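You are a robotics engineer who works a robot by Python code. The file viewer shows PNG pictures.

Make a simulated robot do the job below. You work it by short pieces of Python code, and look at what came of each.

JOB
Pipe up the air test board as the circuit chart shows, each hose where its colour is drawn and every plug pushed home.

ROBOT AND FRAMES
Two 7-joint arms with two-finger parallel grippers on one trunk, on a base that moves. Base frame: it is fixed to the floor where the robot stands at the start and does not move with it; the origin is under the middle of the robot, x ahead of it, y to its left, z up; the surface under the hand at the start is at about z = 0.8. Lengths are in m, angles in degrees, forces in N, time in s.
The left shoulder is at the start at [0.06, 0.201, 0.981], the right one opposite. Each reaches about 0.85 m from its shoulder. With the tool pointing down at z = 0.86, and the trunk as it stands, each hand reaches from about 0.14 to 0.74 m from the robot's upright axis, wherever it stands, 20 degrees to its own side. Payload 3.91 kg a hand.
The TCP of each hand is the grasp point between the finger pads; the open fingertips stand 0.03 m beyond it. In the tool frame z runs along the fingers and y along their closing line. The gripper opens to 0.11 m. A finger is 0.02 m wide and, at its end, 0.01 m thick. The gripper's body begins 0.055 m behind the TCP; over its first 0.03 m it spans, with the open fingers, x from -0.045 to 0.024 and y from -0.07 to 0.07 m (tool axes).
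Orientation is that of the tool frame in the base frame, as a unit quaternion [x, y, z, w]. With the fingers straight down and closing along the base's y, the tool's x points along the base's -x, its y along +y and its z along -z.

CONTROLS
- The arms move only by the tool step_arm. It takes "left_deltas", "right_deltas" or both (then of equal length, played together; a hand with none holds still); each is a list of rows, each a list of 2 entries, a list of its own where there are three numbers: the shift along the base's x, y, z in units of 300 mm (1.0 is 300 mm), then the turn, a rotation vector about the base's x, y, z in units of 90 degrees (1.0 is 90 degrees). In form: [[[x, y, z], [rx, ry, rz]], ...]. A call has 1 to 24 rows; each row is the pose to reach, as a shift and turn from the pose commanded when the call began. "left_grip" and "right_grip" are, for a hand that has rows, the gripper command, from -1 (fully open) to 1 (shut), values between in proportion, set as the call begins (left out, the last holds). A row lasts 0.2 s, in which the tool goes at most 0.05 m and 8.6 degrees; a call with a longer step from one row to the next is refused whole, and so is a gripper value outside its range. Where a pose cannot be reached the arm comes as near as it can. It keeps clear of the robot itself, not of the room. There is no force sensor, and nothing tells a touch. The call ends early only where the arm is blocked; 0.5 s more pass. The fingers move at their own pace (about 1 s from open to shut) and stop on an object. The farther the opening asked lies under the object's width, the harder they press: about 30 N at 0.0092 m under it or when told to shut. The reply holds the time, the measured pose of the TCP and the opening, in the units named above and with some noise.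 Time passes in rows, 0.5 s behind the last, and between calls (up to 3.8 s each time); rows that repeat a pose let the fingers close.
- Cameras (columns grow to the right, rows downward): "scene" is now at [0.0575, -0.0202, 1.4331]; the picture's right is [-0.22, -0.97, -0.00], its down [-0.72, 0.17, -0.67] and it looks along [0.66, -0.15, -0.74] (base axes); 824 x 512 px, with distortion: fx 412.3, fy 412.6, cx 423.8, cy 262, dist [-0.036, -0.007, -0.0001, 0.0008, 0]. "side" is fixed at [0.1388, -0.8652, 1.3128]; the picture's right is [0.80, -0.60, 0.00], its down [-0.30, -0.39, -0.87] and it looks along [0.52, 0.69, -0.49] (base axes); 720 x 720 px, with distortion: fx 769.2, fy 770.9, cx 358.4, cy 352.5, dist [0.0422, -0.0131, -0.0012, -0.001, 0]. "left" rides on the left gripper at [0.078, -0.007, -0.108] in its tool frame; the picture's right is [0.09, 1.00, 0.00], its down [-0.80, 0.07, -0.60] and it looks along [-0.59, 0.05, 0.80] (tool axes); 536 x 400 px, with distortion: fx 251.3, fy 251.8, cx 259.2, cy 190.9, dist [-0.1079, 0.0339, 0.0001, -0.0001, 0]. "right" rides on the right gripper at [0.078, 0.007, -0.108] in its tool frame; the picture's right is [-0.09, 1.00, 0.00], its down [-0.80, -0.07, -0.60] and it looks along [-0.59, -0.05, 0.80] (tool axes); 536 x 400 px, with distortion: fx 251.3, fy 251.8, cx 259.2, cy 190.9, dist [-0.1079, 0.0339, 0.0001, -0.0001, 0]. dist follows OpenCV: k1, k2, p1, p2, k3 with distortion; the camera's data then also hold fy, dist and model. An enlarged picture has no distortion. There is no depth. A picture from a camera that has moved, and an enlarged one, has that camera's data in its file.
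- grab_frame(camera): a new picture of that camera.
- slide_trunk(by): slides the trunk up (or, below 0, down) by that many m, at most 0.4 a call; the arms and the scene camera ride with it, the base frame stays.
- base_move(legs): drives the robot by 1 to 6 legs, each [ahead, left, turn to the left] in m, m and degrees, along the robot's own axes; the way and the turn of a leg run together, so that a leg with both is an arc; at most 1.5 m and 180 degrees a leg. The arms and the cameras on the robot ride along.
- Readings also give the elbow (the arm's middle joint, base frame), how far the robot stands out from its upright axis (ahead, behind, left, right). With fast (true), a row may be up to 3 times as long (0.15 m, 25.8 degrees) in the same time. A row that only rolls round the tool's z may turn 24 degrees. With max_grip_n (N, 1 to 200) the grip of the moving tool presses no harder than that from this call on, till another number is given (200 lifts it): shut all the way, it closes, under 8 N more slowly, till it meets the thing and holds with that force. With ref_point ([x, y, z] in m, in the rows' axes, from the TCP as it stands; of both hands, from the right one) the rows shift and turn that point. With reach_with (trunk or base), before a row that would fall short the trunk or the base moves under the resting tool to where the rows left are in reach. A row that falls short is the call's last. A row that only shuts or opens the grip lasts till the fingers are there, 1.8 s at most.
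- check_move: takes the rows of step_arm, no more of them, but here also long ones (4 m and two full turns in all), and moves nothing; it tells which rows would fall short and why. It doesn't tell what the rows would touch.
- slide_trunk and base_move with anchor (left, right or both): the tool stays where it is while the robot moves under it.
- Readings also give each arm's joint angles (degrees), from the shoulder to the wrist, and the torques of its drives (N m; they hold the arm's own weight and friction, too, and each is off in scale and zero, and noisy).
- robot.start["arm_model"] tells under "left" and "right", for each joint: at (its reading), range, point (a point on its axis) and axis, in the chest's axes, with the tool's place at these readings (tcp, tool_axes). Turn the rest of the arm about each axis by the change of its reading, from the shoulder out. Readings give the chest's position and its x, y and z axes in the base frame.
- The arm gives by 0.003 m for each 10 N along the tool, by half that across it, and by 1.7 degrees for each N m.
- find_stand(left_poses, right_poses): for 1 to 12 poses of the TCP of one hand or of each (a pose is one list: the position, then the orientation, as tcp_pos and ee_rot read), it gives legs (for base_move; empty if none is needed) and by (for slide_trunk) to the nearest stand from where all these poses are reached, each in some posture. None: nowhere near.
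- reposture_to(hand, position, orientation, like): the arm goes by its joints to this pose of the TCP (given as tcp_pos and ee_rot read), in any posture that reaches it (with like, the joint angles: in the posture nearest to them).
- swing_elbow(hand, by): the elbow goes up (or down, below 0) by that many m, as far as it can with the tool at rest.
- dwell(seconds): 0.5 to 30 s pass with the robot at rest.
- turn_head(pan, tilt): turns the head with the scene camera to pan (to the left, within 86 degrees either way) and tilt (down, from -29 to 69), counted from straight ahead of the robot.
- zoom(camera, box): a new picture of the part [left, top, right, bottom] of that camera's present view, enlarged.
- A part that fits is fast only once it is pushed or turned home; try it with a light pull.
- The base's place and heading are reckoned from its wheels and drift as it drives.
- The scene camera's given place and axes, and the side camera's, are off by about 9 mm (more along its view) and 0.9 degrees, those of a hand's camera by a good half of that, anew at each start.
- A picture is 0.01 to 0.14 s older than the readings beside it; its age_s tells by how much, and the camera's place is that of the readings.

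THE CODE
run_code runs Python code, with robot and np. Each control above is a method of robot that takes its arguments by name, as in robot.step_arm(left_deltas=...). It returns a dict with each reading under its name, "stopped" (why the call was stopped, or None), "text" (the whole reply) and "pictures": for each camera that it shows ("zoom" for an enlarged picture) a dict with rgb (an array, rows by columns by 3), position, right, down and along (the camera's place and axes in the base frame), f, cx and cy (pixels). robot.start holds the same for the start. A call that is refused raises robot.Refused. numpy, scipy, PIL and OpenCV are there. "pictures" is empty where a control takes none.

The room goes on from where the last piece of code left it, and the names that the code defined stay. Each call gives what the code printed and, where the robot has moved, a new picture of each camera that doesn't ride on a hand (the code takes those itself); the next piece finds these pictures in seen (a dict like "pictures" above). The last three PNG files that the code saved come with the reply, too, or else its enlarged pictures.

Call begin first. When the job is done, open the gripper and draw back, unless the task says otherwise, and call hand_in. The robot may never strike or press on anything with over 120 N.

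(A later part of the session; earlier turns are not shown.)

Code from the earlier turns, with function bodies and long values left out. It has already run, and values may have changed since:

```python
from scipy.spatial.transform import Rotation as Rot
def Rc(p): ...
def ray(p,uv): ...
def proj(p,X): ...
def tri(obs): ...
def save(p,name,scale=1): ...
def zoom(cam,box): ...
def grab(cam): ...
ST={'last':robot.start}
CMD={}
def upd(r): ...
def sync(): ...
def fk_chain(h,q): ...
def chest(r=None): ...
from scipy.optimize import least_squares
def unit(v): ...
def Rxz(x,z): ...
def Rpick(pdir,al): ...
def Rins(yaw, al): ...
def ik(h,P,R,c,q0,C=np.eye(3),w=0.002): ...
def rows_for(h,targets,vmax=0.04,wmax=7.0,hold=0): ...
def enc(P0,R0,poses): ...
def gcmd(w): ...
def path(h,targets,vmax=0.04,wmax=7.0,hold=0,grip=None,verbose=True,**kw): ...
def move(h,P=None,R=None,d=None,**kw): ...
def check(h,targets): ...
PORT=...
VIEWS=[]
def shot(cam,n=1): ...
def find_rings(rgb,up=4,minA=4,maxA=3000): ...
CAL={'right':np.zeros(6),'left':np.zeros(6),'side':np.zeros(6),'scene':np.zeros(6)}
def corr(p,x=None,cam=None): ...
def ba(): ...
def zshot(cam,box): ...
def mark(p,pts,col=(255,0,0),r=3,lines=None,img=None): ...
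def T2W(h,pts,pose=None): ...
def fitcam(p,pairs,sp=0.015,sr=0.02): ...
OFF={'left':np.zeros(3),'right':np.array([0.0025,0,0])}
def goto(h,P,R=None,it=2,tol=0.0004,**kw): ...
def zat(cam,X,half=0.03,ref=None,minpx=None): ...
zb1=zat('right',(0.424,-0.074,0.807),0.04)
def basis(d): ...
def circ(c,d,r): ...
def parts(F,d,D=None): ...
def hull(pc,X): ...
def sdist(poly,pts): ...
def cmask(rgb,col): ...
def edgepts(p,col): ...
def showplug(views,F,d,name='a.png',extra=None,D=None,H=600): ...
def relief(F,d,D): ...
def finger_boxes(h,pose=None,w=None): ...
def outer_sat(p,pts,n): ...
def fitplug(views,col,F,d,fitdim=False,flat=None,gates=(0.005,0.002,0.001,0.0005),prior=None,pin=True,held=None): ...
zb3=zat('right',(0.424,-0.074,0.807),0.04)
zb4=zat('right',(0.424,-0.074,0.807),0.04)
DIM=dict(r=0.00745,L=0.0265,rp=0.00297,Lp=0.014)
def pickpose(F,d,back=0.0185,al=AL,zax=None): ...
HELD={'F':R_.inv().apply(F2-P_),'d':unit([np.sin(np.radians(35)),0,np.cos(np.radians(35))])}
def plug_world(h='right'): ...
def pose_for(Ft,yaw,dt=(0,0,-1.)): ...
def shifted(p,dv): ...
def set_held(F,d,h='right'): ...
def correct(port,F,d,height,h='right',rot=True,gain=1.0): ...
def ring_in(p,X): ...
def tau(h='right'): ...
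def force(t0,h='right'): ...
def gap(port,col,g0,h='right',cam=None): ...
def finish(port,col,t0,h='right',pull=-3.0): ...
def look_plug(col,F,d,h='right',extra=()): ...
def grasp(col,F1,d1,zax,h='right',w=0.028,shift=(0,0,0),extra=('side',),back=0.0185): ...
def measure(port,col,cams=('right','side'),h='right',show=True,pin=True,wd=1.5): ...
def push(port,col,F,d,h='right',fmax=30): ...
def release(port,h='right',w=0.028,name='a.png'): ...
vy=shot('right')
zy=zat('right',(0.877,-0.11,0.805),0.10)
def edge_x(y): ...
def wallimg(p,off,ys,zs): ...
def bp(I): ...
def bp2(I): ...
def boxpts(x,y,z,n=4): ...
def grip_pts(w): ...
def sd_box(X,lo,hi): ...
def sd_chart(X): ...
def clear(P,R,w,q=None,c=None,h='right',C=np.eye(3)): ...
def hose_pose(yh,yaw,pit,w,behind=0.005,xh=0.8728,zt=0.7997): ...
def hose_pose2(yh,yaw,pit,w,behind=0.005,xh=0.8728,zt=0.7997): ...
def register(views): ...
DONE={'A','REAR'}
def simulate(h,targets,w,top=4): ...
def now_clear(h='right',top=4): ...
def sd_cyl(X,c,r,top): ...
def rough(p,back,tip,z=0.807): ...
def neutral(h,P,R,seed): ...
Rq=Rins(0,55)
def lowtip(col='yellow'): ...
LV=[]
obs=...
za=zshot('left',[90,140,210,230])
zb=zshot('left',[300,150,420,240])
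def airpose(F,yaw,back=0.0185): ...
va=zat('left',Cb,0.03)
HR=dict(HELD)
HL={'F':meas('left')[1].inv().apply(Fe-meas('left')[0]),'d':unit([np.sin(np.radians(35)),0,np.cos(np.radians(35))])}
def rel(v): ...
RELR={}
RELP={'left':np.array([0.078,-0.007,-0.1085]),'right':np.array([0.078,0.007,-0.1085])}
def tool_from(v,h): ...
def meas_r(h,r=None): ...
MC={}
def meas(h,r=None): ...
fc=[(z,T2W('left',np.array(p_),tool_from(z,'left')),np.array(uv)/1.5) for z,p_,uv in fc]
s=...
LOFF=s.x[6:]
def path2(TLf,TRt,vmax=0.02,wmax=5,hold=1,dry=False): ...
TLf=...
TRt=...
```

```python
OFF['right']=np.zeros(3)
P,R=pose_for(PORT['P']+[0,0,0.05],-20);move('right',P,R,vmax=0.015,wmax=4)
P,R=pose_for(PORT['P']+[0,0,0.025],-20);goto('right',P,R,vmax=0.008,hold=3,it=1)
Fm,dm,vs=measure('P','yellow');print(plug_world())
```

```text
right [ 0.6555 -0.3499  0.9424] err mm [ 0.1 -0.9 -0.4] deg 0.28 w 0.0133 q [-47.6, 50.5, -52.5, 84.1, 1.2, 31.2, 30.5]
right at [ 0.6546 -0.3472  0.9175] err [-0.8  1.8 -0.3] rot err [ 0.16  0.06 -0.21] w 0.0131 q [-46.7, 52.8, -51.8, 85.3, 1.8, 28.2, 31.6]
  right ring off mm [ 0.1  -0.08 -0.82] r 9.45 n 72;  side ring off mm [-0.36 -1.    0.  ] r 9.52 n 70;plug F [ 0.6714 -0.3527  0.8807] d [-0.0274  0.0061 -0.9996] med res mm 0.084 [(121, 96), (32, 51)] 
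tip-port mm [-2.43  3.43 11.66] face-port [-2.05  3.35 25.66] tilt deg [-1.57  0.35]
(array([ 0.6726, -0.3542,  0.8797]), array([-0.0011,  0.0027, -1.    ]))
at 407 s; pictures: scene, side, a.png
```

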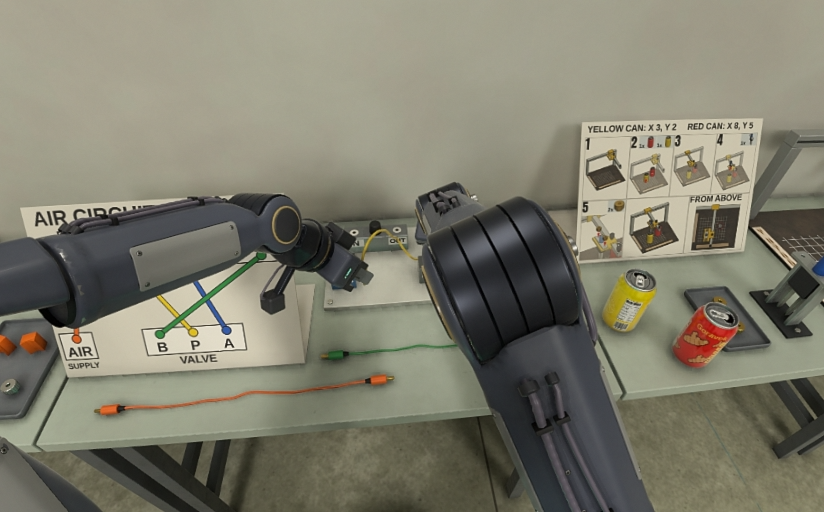

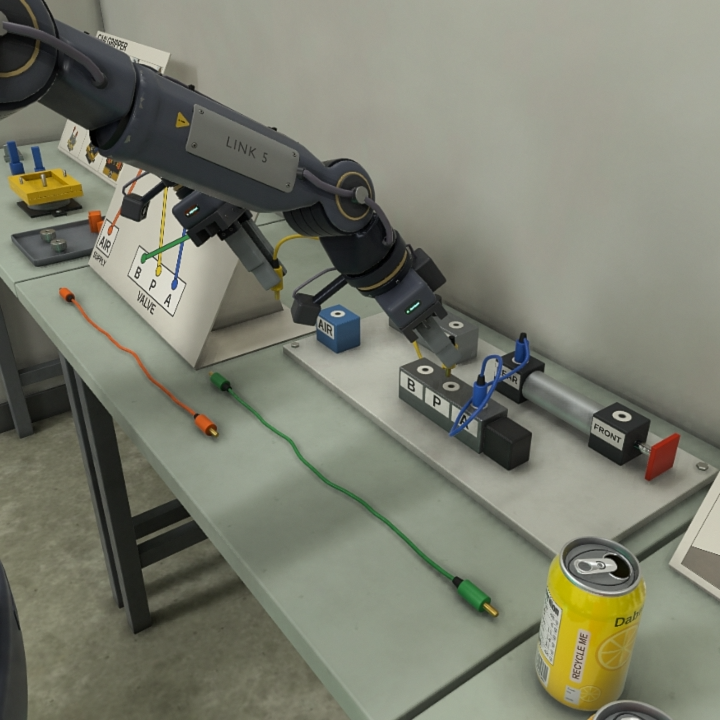

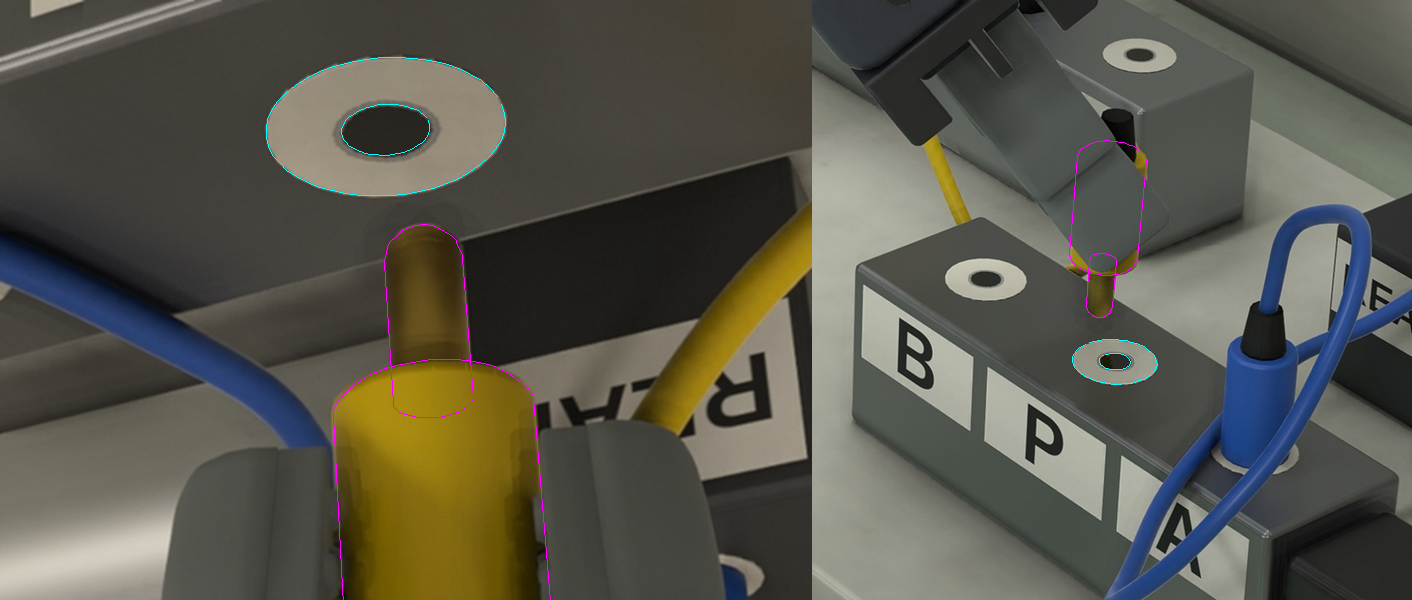

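```python
def align(port,col,Fm,dm,h='right',cams=None,n=4):
    cams=cams or (h,'side')
    correct(port,Fm,dm,0.005,h,rot=np.linalg.norm(dm[:2])>0.025)
    for i in range(n):
        Fm,dm,vs=measure(port,col,cams,h)
        e=Fm+DIM['Lp']*dm-PORT[port]
        if np.linalg.norm(e[:2])<0.0008 and e[2]<0.0035: break
        if i<n-1: correct(port,Fm,dm,0.0022,h,rot=False,gain=0.8)
    return Fm,dm
Fm,dm=align('P','yellow',Fm,dm)
```

```text
right ring off mm [ 0.52 -0.33  0.14] r 9.54 n 66;  side ring off mm [-0.37 -0.99  0.  ] r 9.51 n 67;plug F [ 0.6743 -0.3556  0.8741] d [-0.0012  0.0002 -1.    ] med res mm 0.074 [(122, 95), (38, 50)] 
tip-port mm [0.88 0.43 4.97] face-port [ 0.9   0.42 18.97] tilt deg [-0.07  0.01]
  right ring off mm [ 0.53 -2.05  0.07] r 9.54 n 61;  side ring off mm [-0.4  -1.04  0.  ] r 9.53 n 63;plug F [ 0.6731 -0.356   0.8721] d [-0.0026 -0.0057 -1.    ] med res mm 0.054 [(140, 93), (26, 36)] 
tip-port mm [-0.41 -0.04  2.98] face-port [-0.37  0.04 16.98] tilt deg [-0.15 -0.32]
at 409 s; pictures: scene, side, a.png
```

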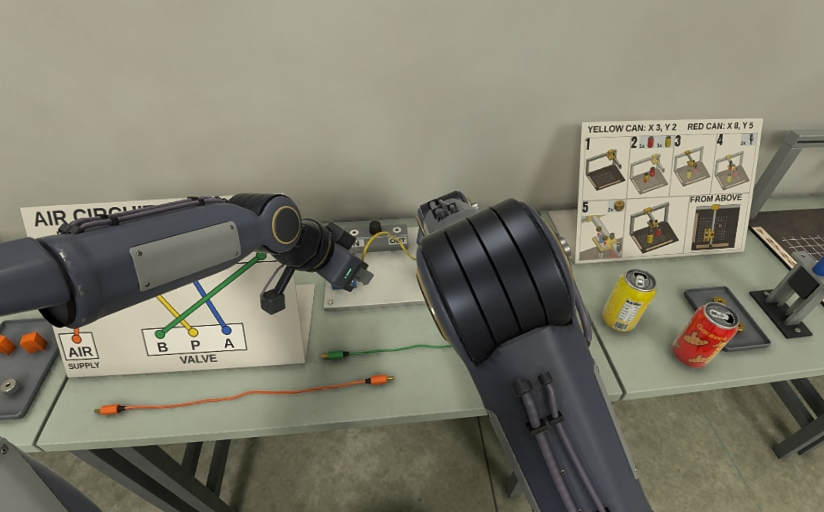

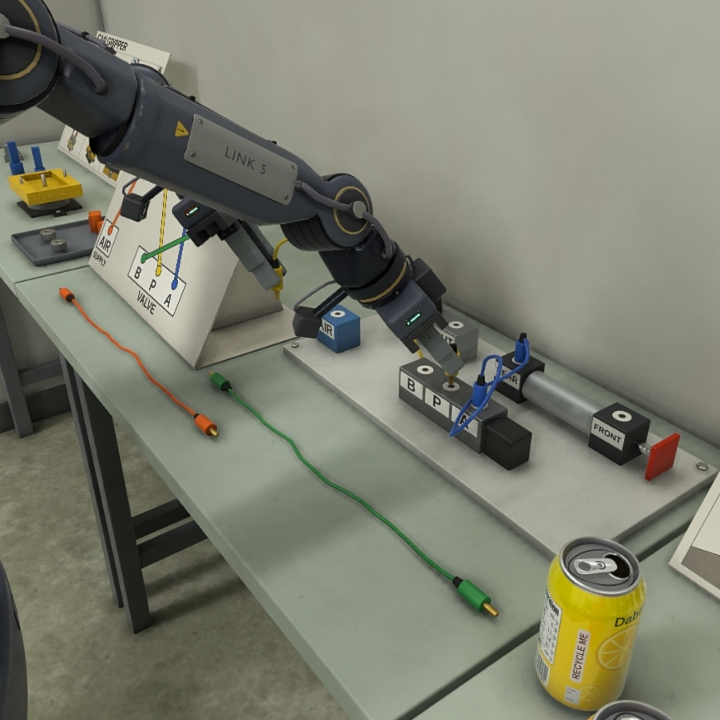

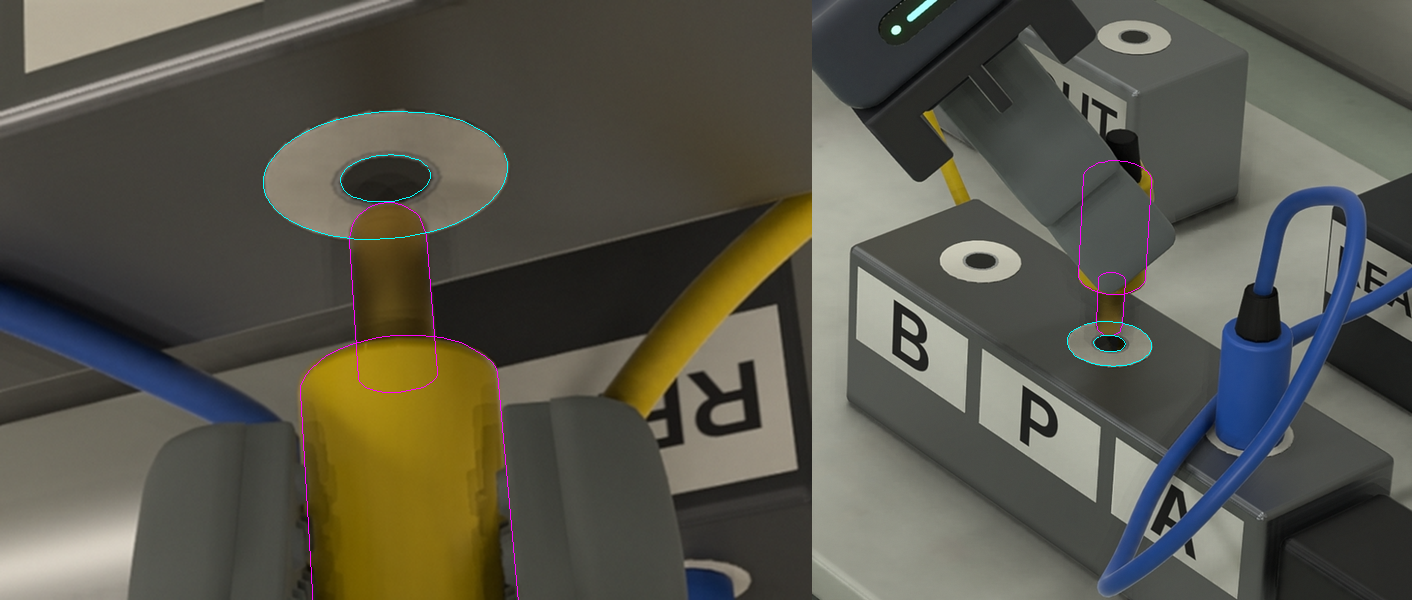

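```python
ok,t0,v=push('P','yellow',Fm,dm)
showplug([v,zat('side',PORT['P']+[0,0,0.01],0.03)],None,None);print(ok)
```

```text
gap 10.82 60 force [ 0.9 -0.6  0.1] lag [-0.1  0.1 -0.4] z 0.903543110789766
gap 9.66 60 force [ 3.5 -1.8  2. ] lag [-1.1  0.6  0.5] z 0.9024368272706406
gap 8.44 59 force [ 4.1 -0.5  3.2] lag [-1.   0.3  2.1] z 0.9020351804649829
gap 6.59 57 force [2.3 0.2 2.7] lag [-0.9  0.3  1.7] z 0.8996780198667591
gap 4.65 53 force [ 0.9 -0.1  5.4] lag [-1.1 -1.   1.2] z 0.8971416624979093
gap 3.67 48 force [ 0.  -1.7  8.1] lag [-0.9  0.6  2.9] z 0.8968185509288709
gap 3.01 45 force [ 0.1 -2.  10.5] lag [-0.5 -0.1  5. ] z 0.8969343340418662
gap 0.95 40 force [-2.6 -1.8  9.8] lag [-0.   1.2  3.2] z 0.8932117142113982
gap -0.49 35 force [-0.3 -2.3  9.8] lag [-1.4  1.5  4.5] z 0.8924846972796417
gap -0.79 35 force [-3.4 -2.1 14.4] lag [-1.3  1.5  6.1] z 0.8920541159292675
gap -0.71 37 force [-1.5 -3.  17.9] lag [-1.8 -0.   7.9] z 0.891833623437474
True
at 418 s; pictures: scene, side, a.png
```

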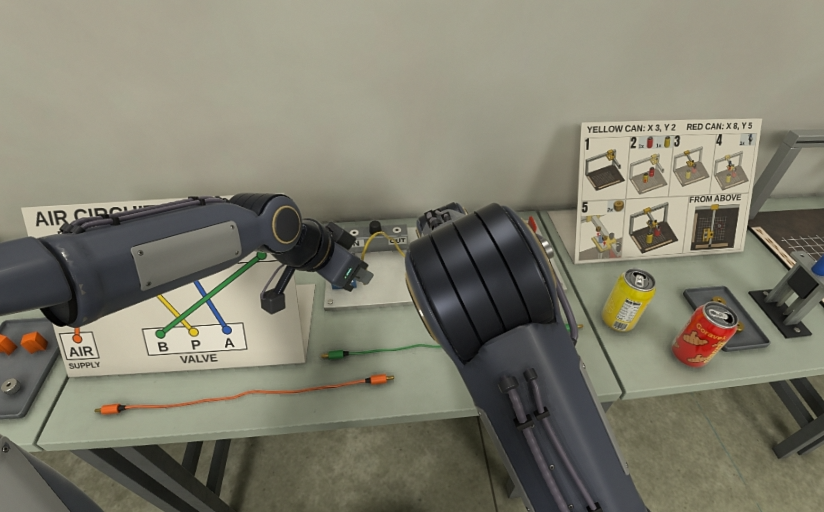

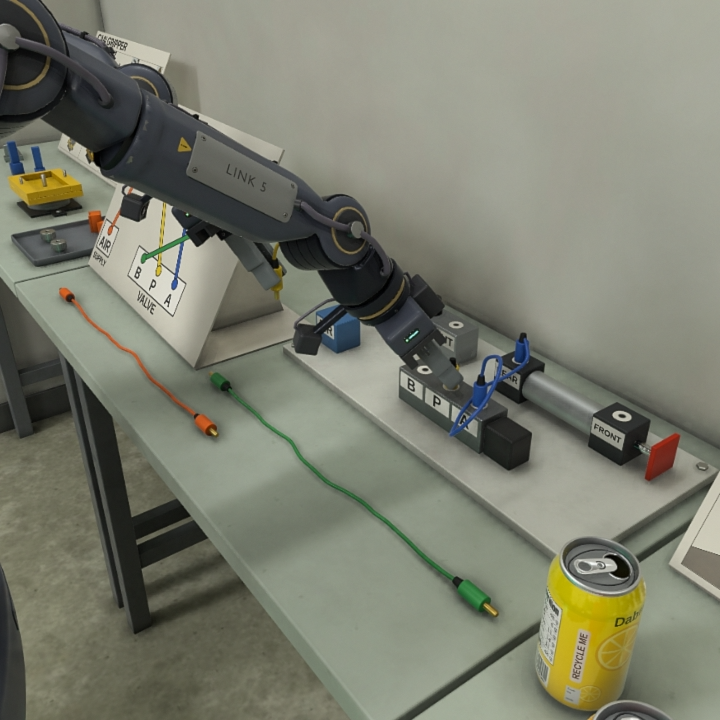

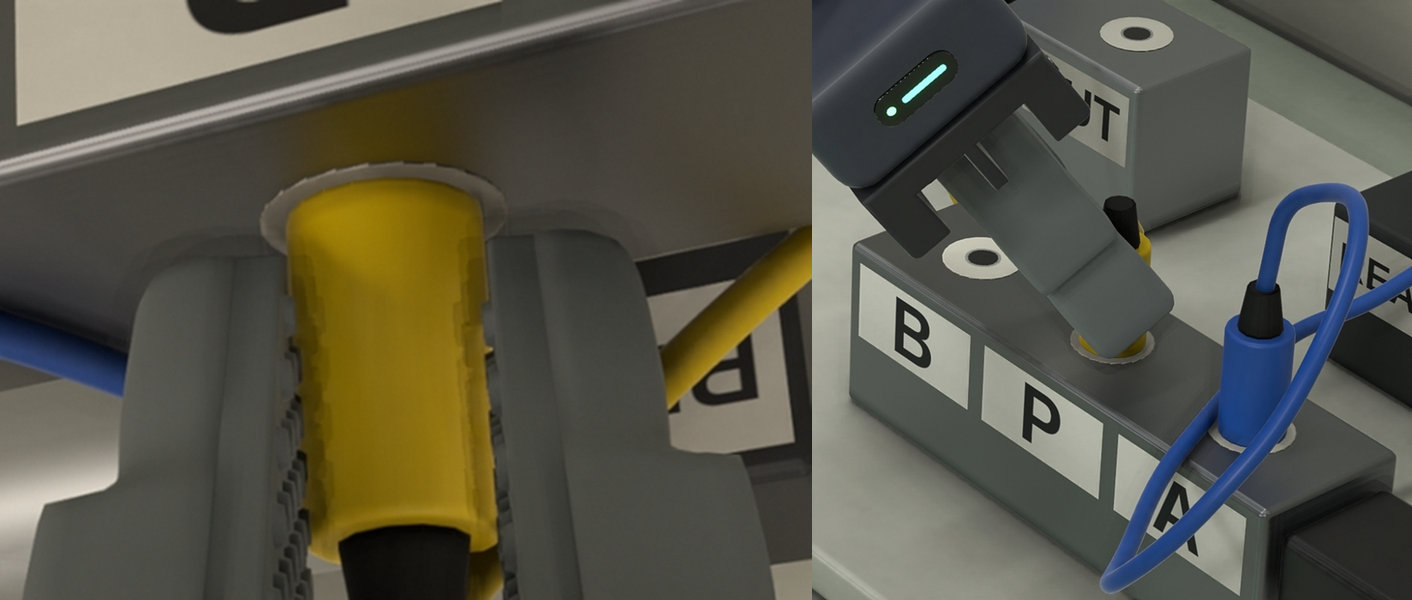

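```python
g,v=finish('P','yellow',t0)
if g<0.0008:
    release('P');DONE.add('P')
    move('right',(0.54,-0.50,1.10),Rins(0,15),vmax=0.03)
    neutral('right',(0.50,-0.54,1.14),Rins(0,10),[0,15,0,80,-20,80,0])
    HELD.update(HL)
    P,R=pose_for(PORT['OUT']+[0,0,0.08],-25);P2,R2=pose_for(PORT['OUT']+[0,0,0.0],-25)
    T=[((0.66,-0.21,1.02),Rins(-35,35)),(P,R)]
    simulate('left',T+[(P2,R2)],0.014,7);check('left',T+[(P2+[0,0,-0.01],R2)])
```

```text
pull [ 2.1 -1.6  2.4] rise mm 0.55
pull [ 3.6 -0.   0.1] rise mm 0.54
pull [3.6 0.6 0.5] rise mm 0.24
pull [ 1.5 -0.4 -0.2] rise mm 0.27
pull [ 3.  -0.4 -6.3] rise mm 0.51
gap under pull -0.62
right [ 0.6566 -0.3499  0.89  ] err mm [-0.7  1.3 -0.8] deg 0.31 w 0.0283 q [-45.8, 55.6, -51.5, 87.9, 2.3, 21.7, 32.9]
right [ 0.6402 -0.3456  0.9134] err mm [-0.2 -0.4 -1.5] deg 0.31 w 0.0283 q [-50.0, 52.5, -53.8, 90.7, 1.4, 23.5, 33.4]
right [ 0.6171 -0.3376  0.9956] err mm [-0.8 -0.5 -1.4] deg 0.31 w 0.0283 q [-58.8, 44.7, -59.3, 89.1, -1.8, 34.8, 33.8]
right [ 0.5379 -0.4993  1.0996] err mm [-2.1  0.7 -0.4] deg 0.38 w 0.0283 q [-39.4, 19.8, -51.4, 75.2, -1.5, 73.5, -10.2]
like [  1.  12.  -0.  68. -20.  89.  -4.] 1.0350689044801973e-06
None [-1.4, 11.9, -2.4, 67.9, -18.9, 89.6, -4.5] [0.5, -0.5395, 1.1394]
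end q [-19.  70.   2.  41. -23.  42.   2.] [(('fing', 'REG'), 4), (('body', 'chart'), 39), (('fore', 'chart'), 43), (('fing', 'board'), 48), (('cam', 'AIR'), 50), (('body', 'REG'), 55), (('cam', 'chart'), 57)]
every row is in reach
at 431 s; pictures: scene, side, a.png
```

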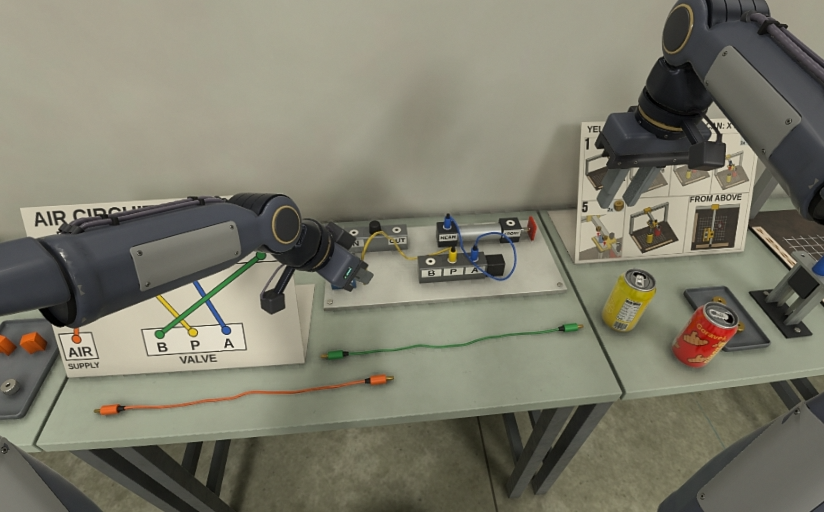

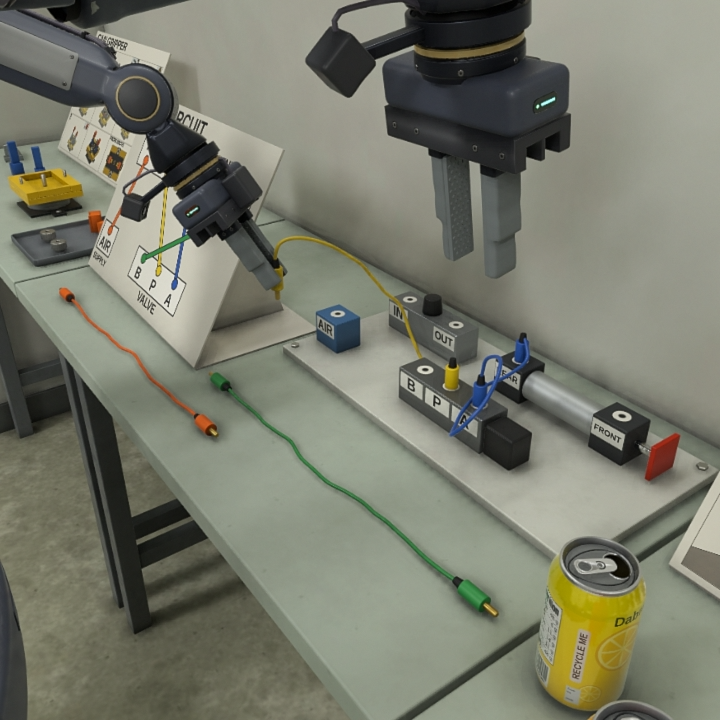

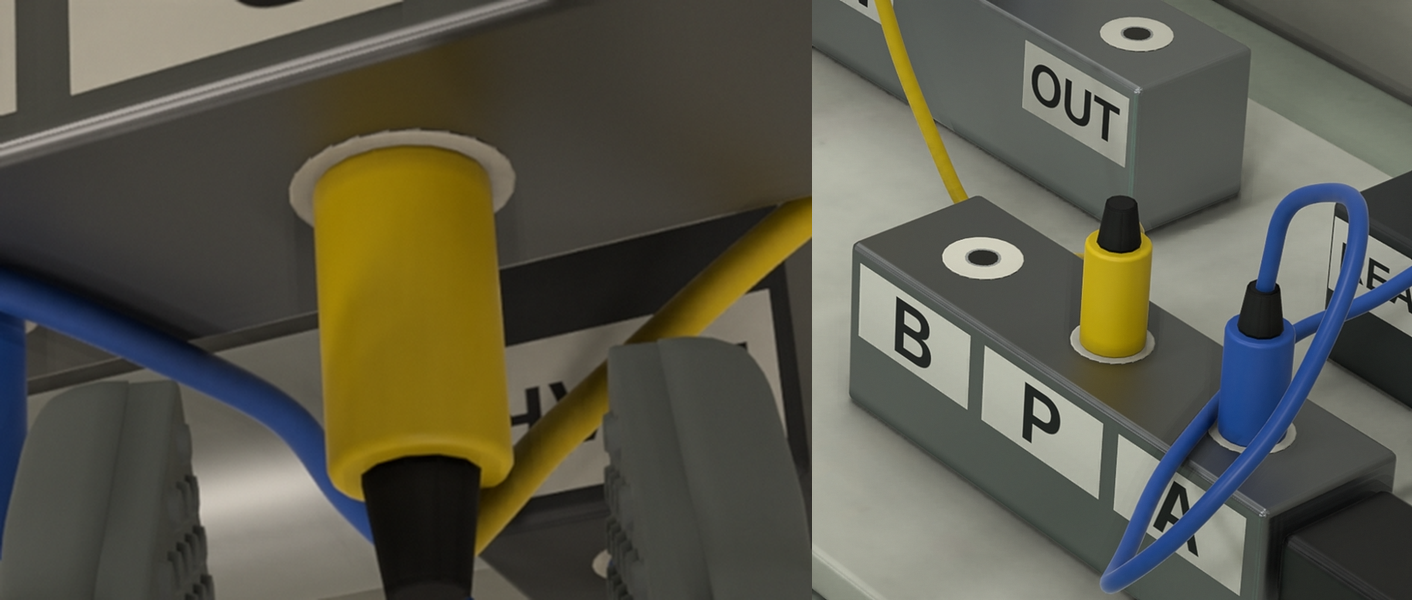

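```python
P,R=pose_for(PORT['OUT']+[0,0,0.08],-14);P2,R2=pose_for(PORT['OUT']+[0,0,0.025],-14)
T=[((0.65,-0.22,1.02),Rins(-30,35)),(P,R)]
simulate('left',T+[(P2,R2)],0.014,5);check('left',T+[(P2+[0,0,-0.035],R2)])
path('left',T,vmax=0.016,wmax=4);now_clear('left')
OFF['left']=np.zeros(3);goto('left',P2,R2,vmax=0.008,hold=3,it=1)
Fm,dm,vs=measure('OUT','yellow',('left','side'),'left');print(plug_world('left'))
```

```text
end q [-24.  69.  -4.  39. -25.  46.  17.] [(('fing', 'REG'), 16), (('body', 'chart'), 44), (('fore', 'chart'), 72), (('fing', 'board'), 73), (('fing', 'blue'), 75)]
every row is in reach
left [ 0.767  -0.2449  0.9707] err mm [2.4 2.1 0.7] deg 0.26 w 0.0136 q [-25.3, 66.6, -3.5, 34.2, -23.6, 53.1, 14.5]
elbow [0.37, -0.0828, 1.1529] [(('fing', 'REG'), 64), (('fore', 'chart'), 87), (('fing', 'blue'), 93), (('fing', 'wall'), 99)]
left at [ 0.7648 -0.2462  0.9149] err [ 0.2  0.7 -0. ] rot err [ 0.23 -0.21  0.01] w 0.0136 q [-24.7, 68.3, -5.1, 41.2, -24.4, 44.6, 17.5]
  left ring off mm [ 4.77 -0.63 -0.07] r 9.52 n 72;  side ring off mm [-0.53 -1.46  0.  ] r 9.48 n 70;plug F [ 0.7795 -0.2502  0.8796] d [ 0.0027  0.001  -1.    ] med res mm 0.072 [(121, 88), (19, 39)] 
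tip-port mm [-1.98  0.99 10.07] face-port [-2.02  0.97 24.07] tilt deg [0.15 0.06]
(array([ 0.7818, -0.2503,  0.8805]), array([ 0.0037,  0.004 , -1.    ]))
at 438 s; pictures: scene, side, a.png
```

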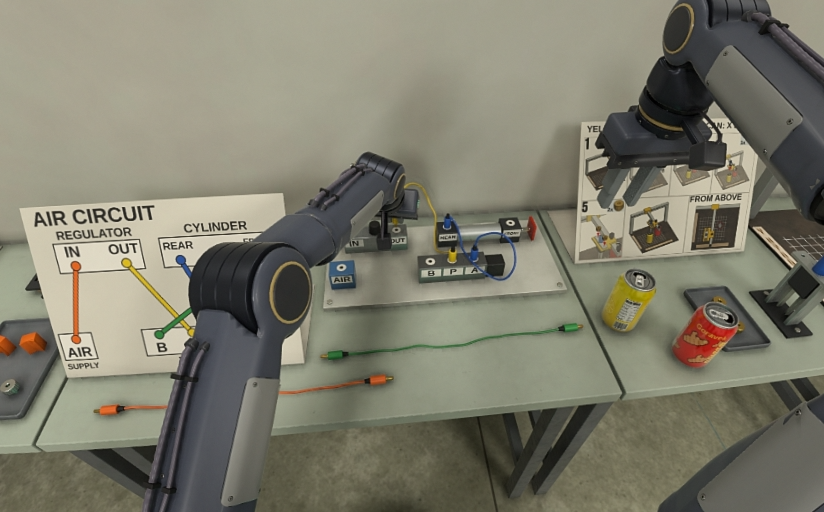

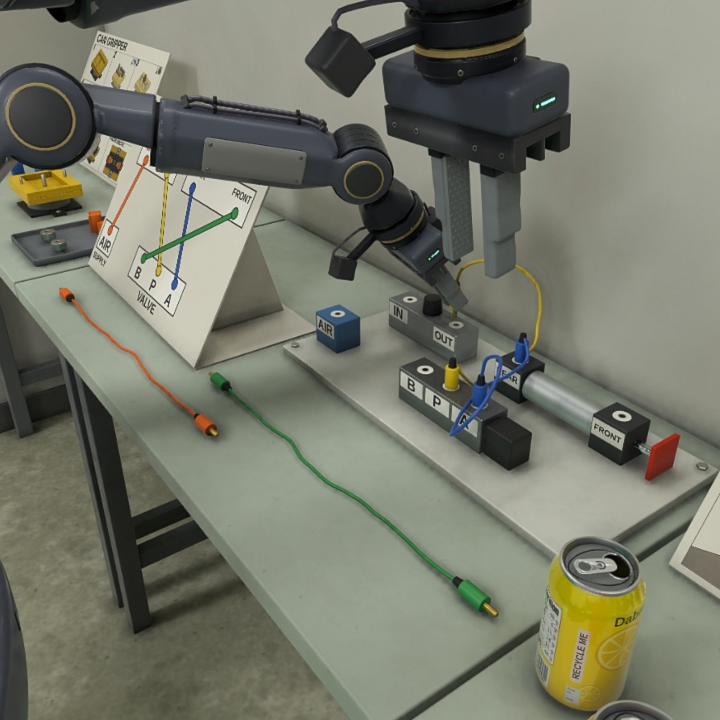

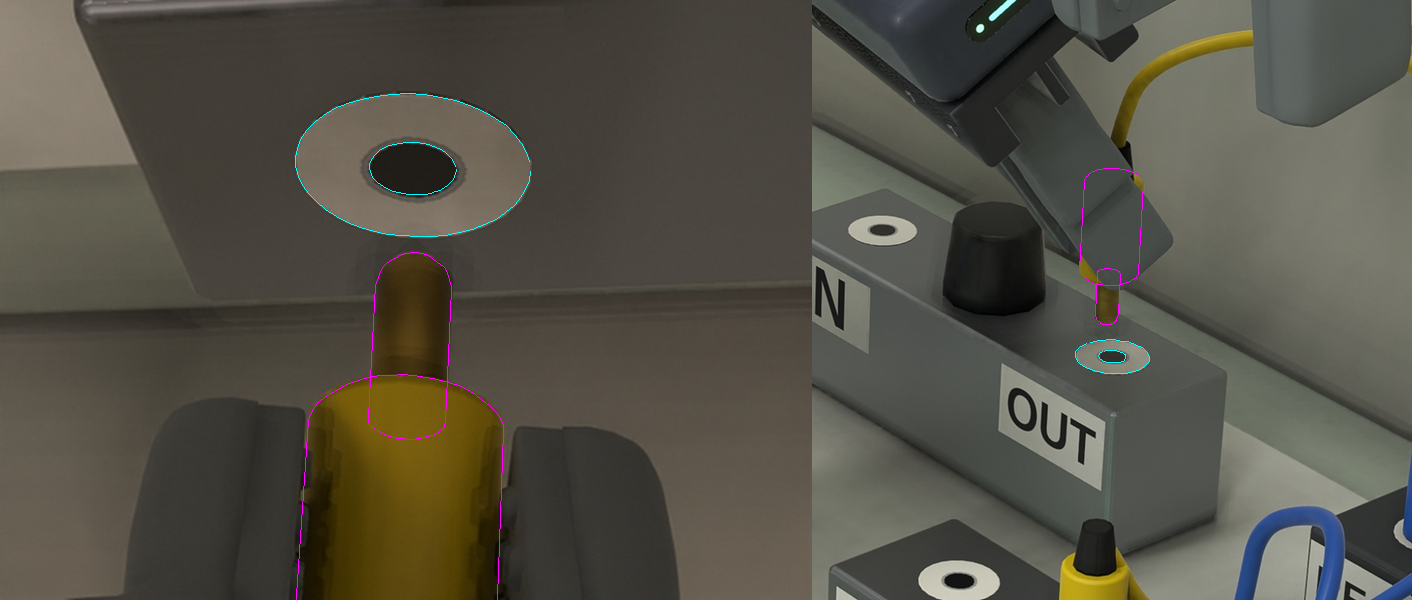

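```python
Fm,dm=align('OUT','yellow',Fm,dm,'left')
e=Fm+DIM['Lp']*dm-PORT['OUT']
if np.linalg.norm(e[:2])<0.001:
    ok,t0,v=push('OUT','yellow',Fm,dm,'left')
    showplug([v,zat('side',PORT['OUT']+[0,0,0.01],0.03)],None,None,'b.png');print(ok)
```

```text
left ring off mm [ 3.7  -1.46 -0.77] r 9.46 n 66;  side ring off mm [-0.53 -1.44  0.  ] r 9.49 n 65;plug F [ 0.7819 -0.2514  0.8746] d [ 0.004   0.0107 -0.9999] med res mm 0.076 [(125, 86), (18, 37)] 
tip-port mm [ 0.45 -0.13  5.11] face-port [ 0.4  -0.28 19.11] tilt deg [0.23 0.61]
  left ring off mm [ 3.74 -1.66 -0.08] r 9.52 n 63;  side ring off mm [-0.53 -1.43  0.  ] r 9.49 n 60;plug F [ 0.7822 -0.251   0.8724] d [-0.0008  0.001  -1.    ] med res mm 0.088 [(133, 87), (19, 38)] 
tip-port mm [0.65 0.15 2.93] face-port [ 0.66  0.14 16.93] tilt deg [-0.05  0.05]
gap 10.26 61 force [2.3 0.4 0.3] lag [1.5 2.4 0.5] z 0.901875010215331
gap 8.48 57 force [ 4.6 -0.6  2. ] lag [1.5 1.8 1.2] z 0.9005993206757743
gap 7.56 58 force [3.2 0.2 3. ] lag [1.2 3.7 3.2] z 0.9006556698375525
gap 6.5 52 force [3.6 0.1 4. ] lag [0.3 2.4 3.2] z 0.8985958612353274
gap 4.5 38 force [ 5.8 -1.4  2.8] lag [1.6 3.6 2.9] z 0.8962648870495901
gap 3.71 32 force [ 2.9 -1.3  6. ] lag [1.2 2.9 4.2] z 0.8955848538389947
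gap 3.53 31 force [ 4.3 -0.1  6.9] lag [1.6 3.1 5.8] z 0.8952613422908511
gap 2.87 30 force [ 4.5 -1.6  7.7] lag [1.6 3.2 7.5] z 0.8948895787237091
gap 2.67 32 force [ 3.4 -0.1  9.7] lag [2.1 2.1 8.8] z 0.8942383363519
gap -1.3 18 force [2.8 0.4 8.3] lag [1.3 3.5 6.9] z 0.8903234974892317
gap -2.55 18 force [ 8.  -1.3  9.1] lag [0.7 2.3 7.9] z 0.8892649256808588
gap -2.62 18 force [ 8.1 -1.6 11.7] lag [0.  3.  9.7] z 0.8890654014724055
!! stopped None 0.013004757539141003 1.0889998912616885
t: 449.9
left_tcp_pos: [0.7656, -0.2483, 0.8889]
left_ee_rot: [0.115, 0.943, -0.035, 0.309]
left_grip_width: 0.0136
left_joint angles: [-24.3, 70.1, -6.0, 42.8, -24.9, 40.3, 18.9]
left_joint torques: [-5.67, -4.27, 0.88, 1.34, 0.97, 1.46, 0.06]
left_elbow: [0.3772, -0.0865, 1.1327]
right_tcp_pos: [0.4992, -0.5398, 1.1388]
right_ee_rot: [-0.001, 0.996, 0.002, 0.087]
right_grip_width: 0.0283
right_joint angles: [-1.4, 12.0, -2.4, 67.8, -18.9, 89.6, -4.5]
right_joint torques: [-3.48, -8.88, 2.16, -6.18, -0.01, -0.19, 0.05]
right_elbow: [0.1556, -0.5193, 1.2924]
left joints allow a turn about the tool's z of: [200.0, -170.0]
trunk travel left (down, up): [-0.425, 0.165]
robot x, y, heading: [0.0252, -0.2037, -0.1]
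stands out: [0.767, 0.287, 0.293, 0.393]
chest position: [0.0281, -0.2044, 0.9811]
chest axes: [[1.0, -0.0012, -0.001], [0.0012, 1.0, 0.0007], [0.001, -0.0007, 1.0]]
head pan, tilt: [-7.9, 45.0]
Traceback (most recent call last):
  File "code79", line 5, in <module>
    ok,t0,v=push('OUT','yellow',Fm,dm,'left')
            ~~~~^^^^^^^^^^^^^^^^^^^^^^^^^^^^^
  File "code34", line 8, in push
    move(h,d=(0,0,-0.002),vmax=0.001,hold=1,verbose=False)
    ~~~~^^^^^^^^^^^^^^^^^^^^^^^^^^^^^^^^^^^^^^^^^^^^^^^^^^
  File "code9", line 32, in move
    return path(h,[(P,CMD[h][1] if R is None else R)],**kw)
  File "code9", line 26, in path
    print('!! stopped',r['stopped'],e,er);print(r['text']); CMD[h]=meas(h); raise RuntimeError('move short')
                                                                            ^^^^^^^^^^^^^^^^^^^^^^^^^^^^^^^^
RuntimeError: move short
at 450 s; pictures: scene, side, a.png
```

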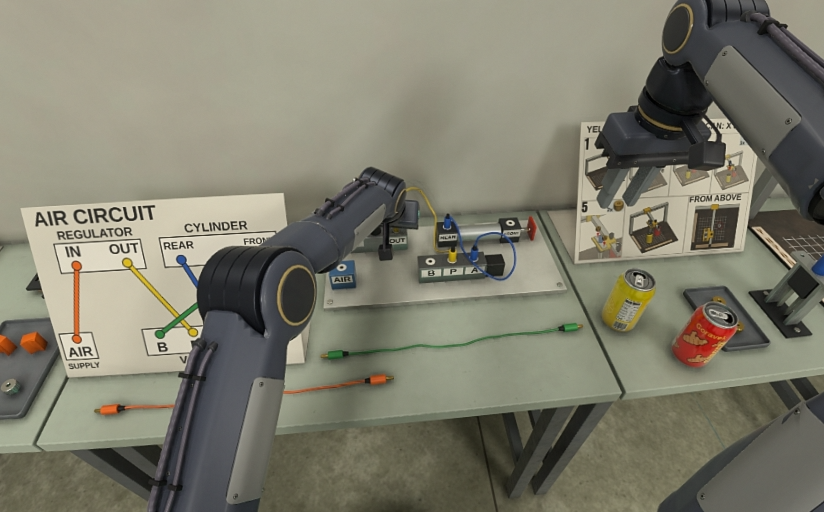

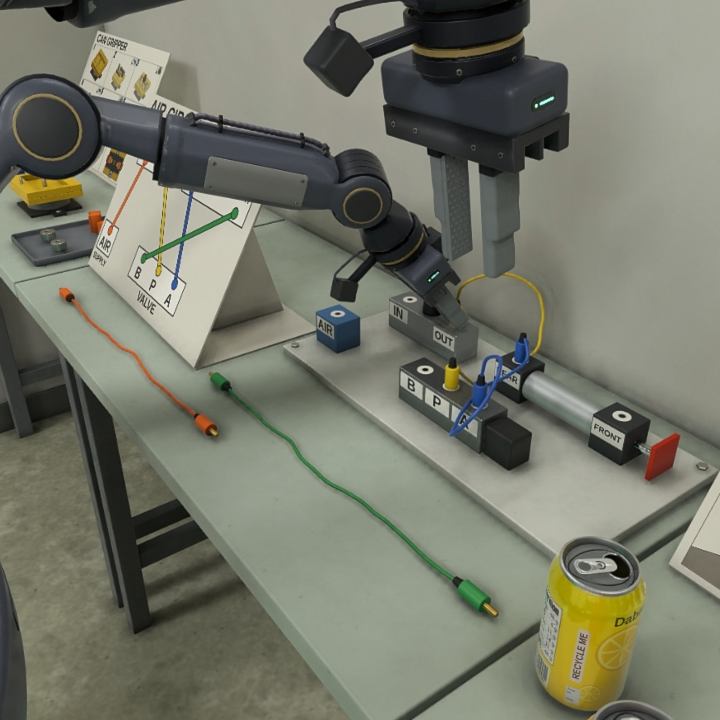

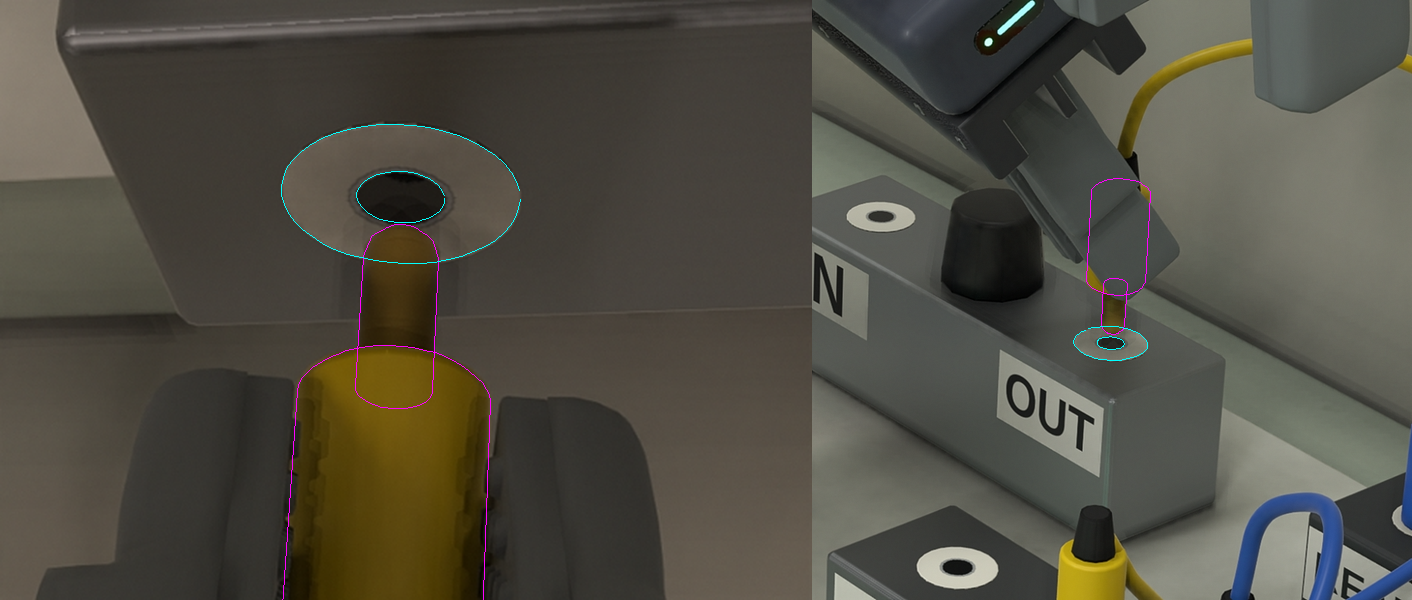

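```python
CMD['left']=(meas('left')[0]-np.array([0.0008,0.003,0.0124]),R2)
va=zat('left',PORT['OUT']+[0,0,0.01],0.03)
move('left',d=(0,0,0.0115),vmax=0.002,hold=1);t0=tau('left');z0=meas_r('left')[0][2]
for i in range(2):
    move('left',d=(0,0,0.0015),vmax=0.001,hold=1,verbose=False);print(np.round(force(t0,'left'),1),round((meas_r('left')[0][2]-z0)*1000,1))
vb=zat('left',PORT['OUT']+[0,0,0.01],0.03)
move('left',d=(0,0,-0.003),vmax=0.001,hold=1)
showplug([va,vb],None,None);save(zat('side',PORT['OUT']+[0,0,0.01],0.03),'b.png')
```

```text
left [ 0.7651 -0.2484  0.8895] err mm [-0.   2.6  0.5] deg 0.25 w 0.0136 q [-24.2, 70.2, -5.6, 41.9, -24.5, 41.9, 18.1]
[ 0.8  1.2 -1. ] -0.3
[ 4.3  0.6 -5.8] -0.4
left [ 0.7657 -0.2487  0.8892] err mm [0.6 2.2 0.2] deg 0.38 w 0.0136 q [-24.2, 70.1, -5.7, 42.2, -24.6, 41.5, 18.2]
at 454 s; pictures: scene, side, a.png, b.png
```

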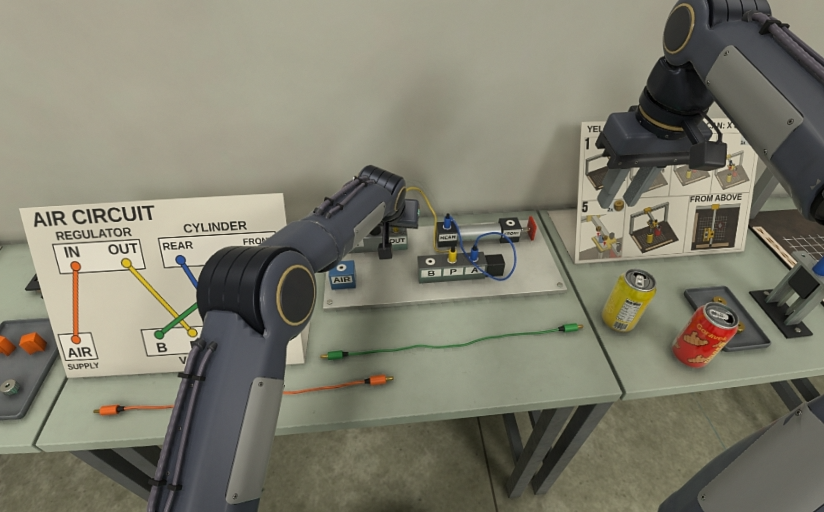

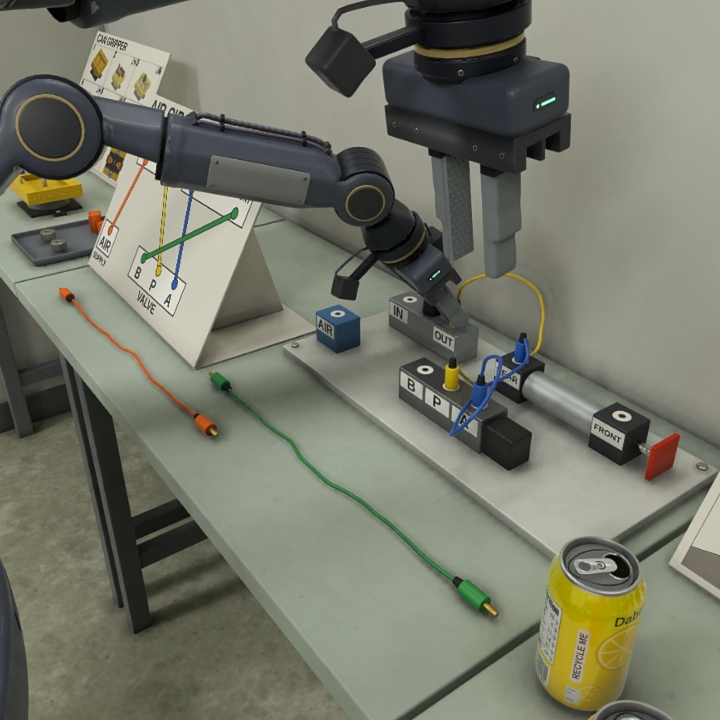

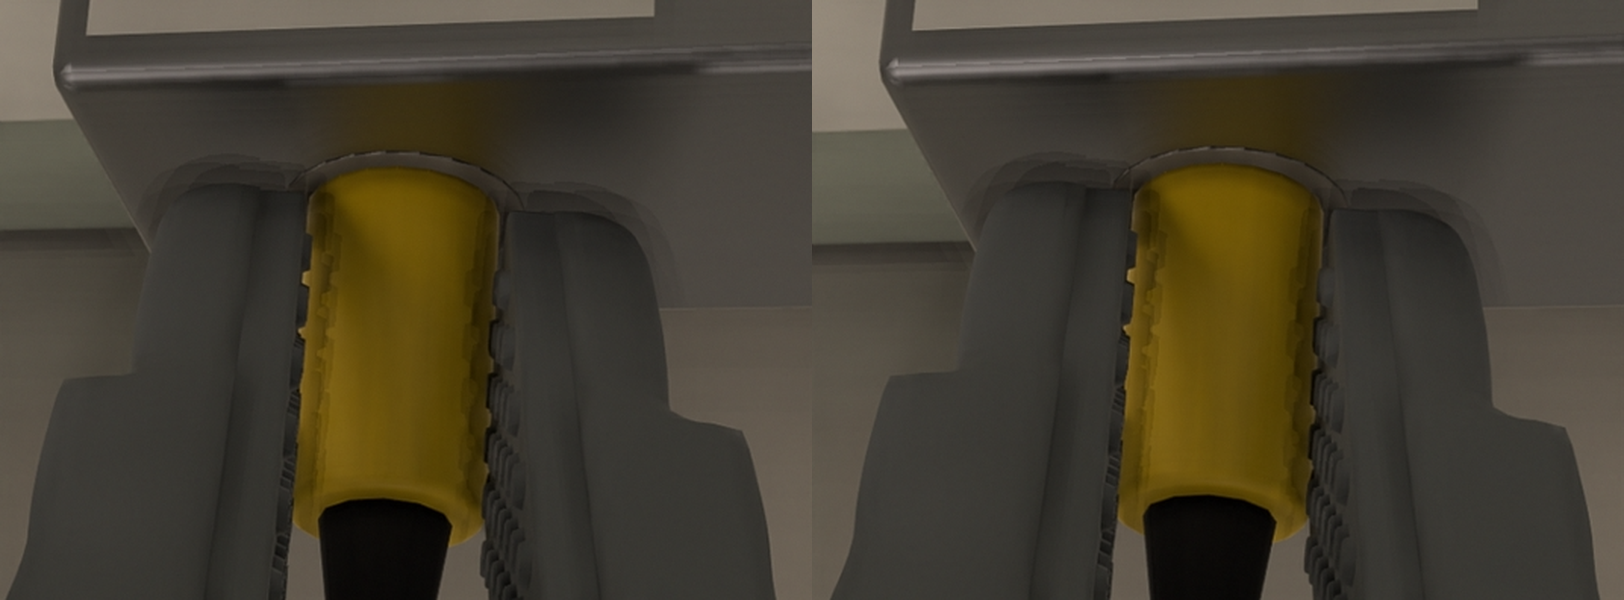

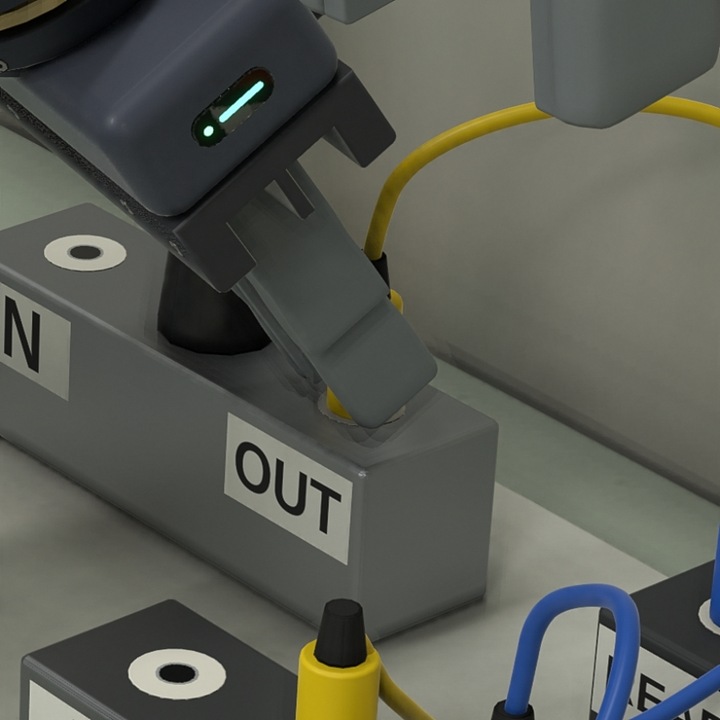

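```python
release('OUT','left',w=0.023);DONE.add('OUT')
T=[((0.60,-0.21,1.06),Rins(-20,30)),((0.42,-0.08,1.12),Rins(-30,20))]
simulate('left',T,0.023);path('left',T,vmax=0.03)
TOL=[0.012]
def path(h,targets,vmax=0.04,wmax=7.0,hold=0,grip=None,verbose=True,**kw):
    poses=rows_for(h,targets,vmax,wmax,hold)
    for k in range(0,len(poses),22):
        ch=poses[k:k+22]; a={h+'_deltas':enc(*CMD[h],ch)}
        if grip is not None: a[h+'_grip']=grip
        r=upd(robot.step_arm(**a,**kw))
        CMD[h]=ch[-1]
        P,R=meas(h); e=np.linalg.norm(P-CMD[h][0]); er=np.degrees((R*CMD[h][1].inv()).magnitude())
        if r['stopped'] or e>TOL[0] or er>4:
            print('!! stopped',r['stopped'],e,er,'cmd was',CMD[h][0]);print(r['text']); CMD[h]=meas(h); raise RuntimeError('move short')
    if verbose: print(h,P,'err mm',np.round((P-CMD[h][0])*1000,1),'deg',round(er,2),'w',r[h+'_grip_width'],'q',r[h+'_joint angles'])
    return r
def push(port,col,F,d,h='right',fmax=28):
    X=PORT[port];tip=F+DIM['Lp']*d;set_held(F,d,h);t0=tau(h);ST['t0']=t0;TOL[0]=0.02
    e=(X-tip)*[1,1,0]
    move(h,d=e*0.9+[0,0,-(tip[2]-X[2])-0.001],vmax=0.0015,hold=1,verbose=False);g=0.013
    ok=False;zprev=meas(h)[0][2];seat=0
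    for i in range(18):
        move(h,d=(0,0,-0.002),vmax=0.001,hold=1,verbose=False)
        z=meas(h)[0][2];g,Fm,dm,v,n=gap(port,col,max(g+z-zprev,-0.0005),h);zprev=z;f=force(t0,h);lag=meas(h)[0]-CMD[h][0]
        print('gap',round(g*1000,2),n,'force',np.round(f,1),'lag',np.round(lag*1000,1),'z',round(z,4))
        seat=seat+1 if g<0.0003 else 0
        if seat and (f[2]>15 or seat>=4): ok=True;break
        if f[2]>fmax or lag[2]>0.015 or (g>0.007 and f[2]>11): break
    return ok,t0,v
```

```text
left [ 0.7655 -0.2486  0.891 ] err mm [0.3 2.3 2. ] deg 0.29 w 0.0226 q [-24.1, 70.3, -5.4, 41.5, -24.4, 42.5, 17.9]
left [ 0.7495 -0.2431  0.9146] err mm [1.1 3.7 1. ] deg 0.39 w 0.0226 q [-24.9, 65.1, -4.3, 47.6, -26.8, 42.3, 20.0]
left [ 0.7262 -0.2396  0.9969] err mm [0.1 1.7 0.6] deg 0.25 w 0.0226 q [-27.7, 57.1, -3.7, 48.3, -25.8, 50.1, 18.8]
end q [-29.   1.   1.  97. -18.  73.   0.] [(('body', 'chart'), 78), (('fing', 'chart'), 106), (('fing', 'REG'), 106), (('cam', 'chart'), 108)]
left [ 0.4191 -0.0771  1.1209] err mm [-0.9  2.9  0.9] deg 0.39 w 0.0226 q [-28.5, 0.0, 1.1, 97.5, -17.8, 72.6, 0.7]
at 462 s; pictures: scene, side, a.png
```

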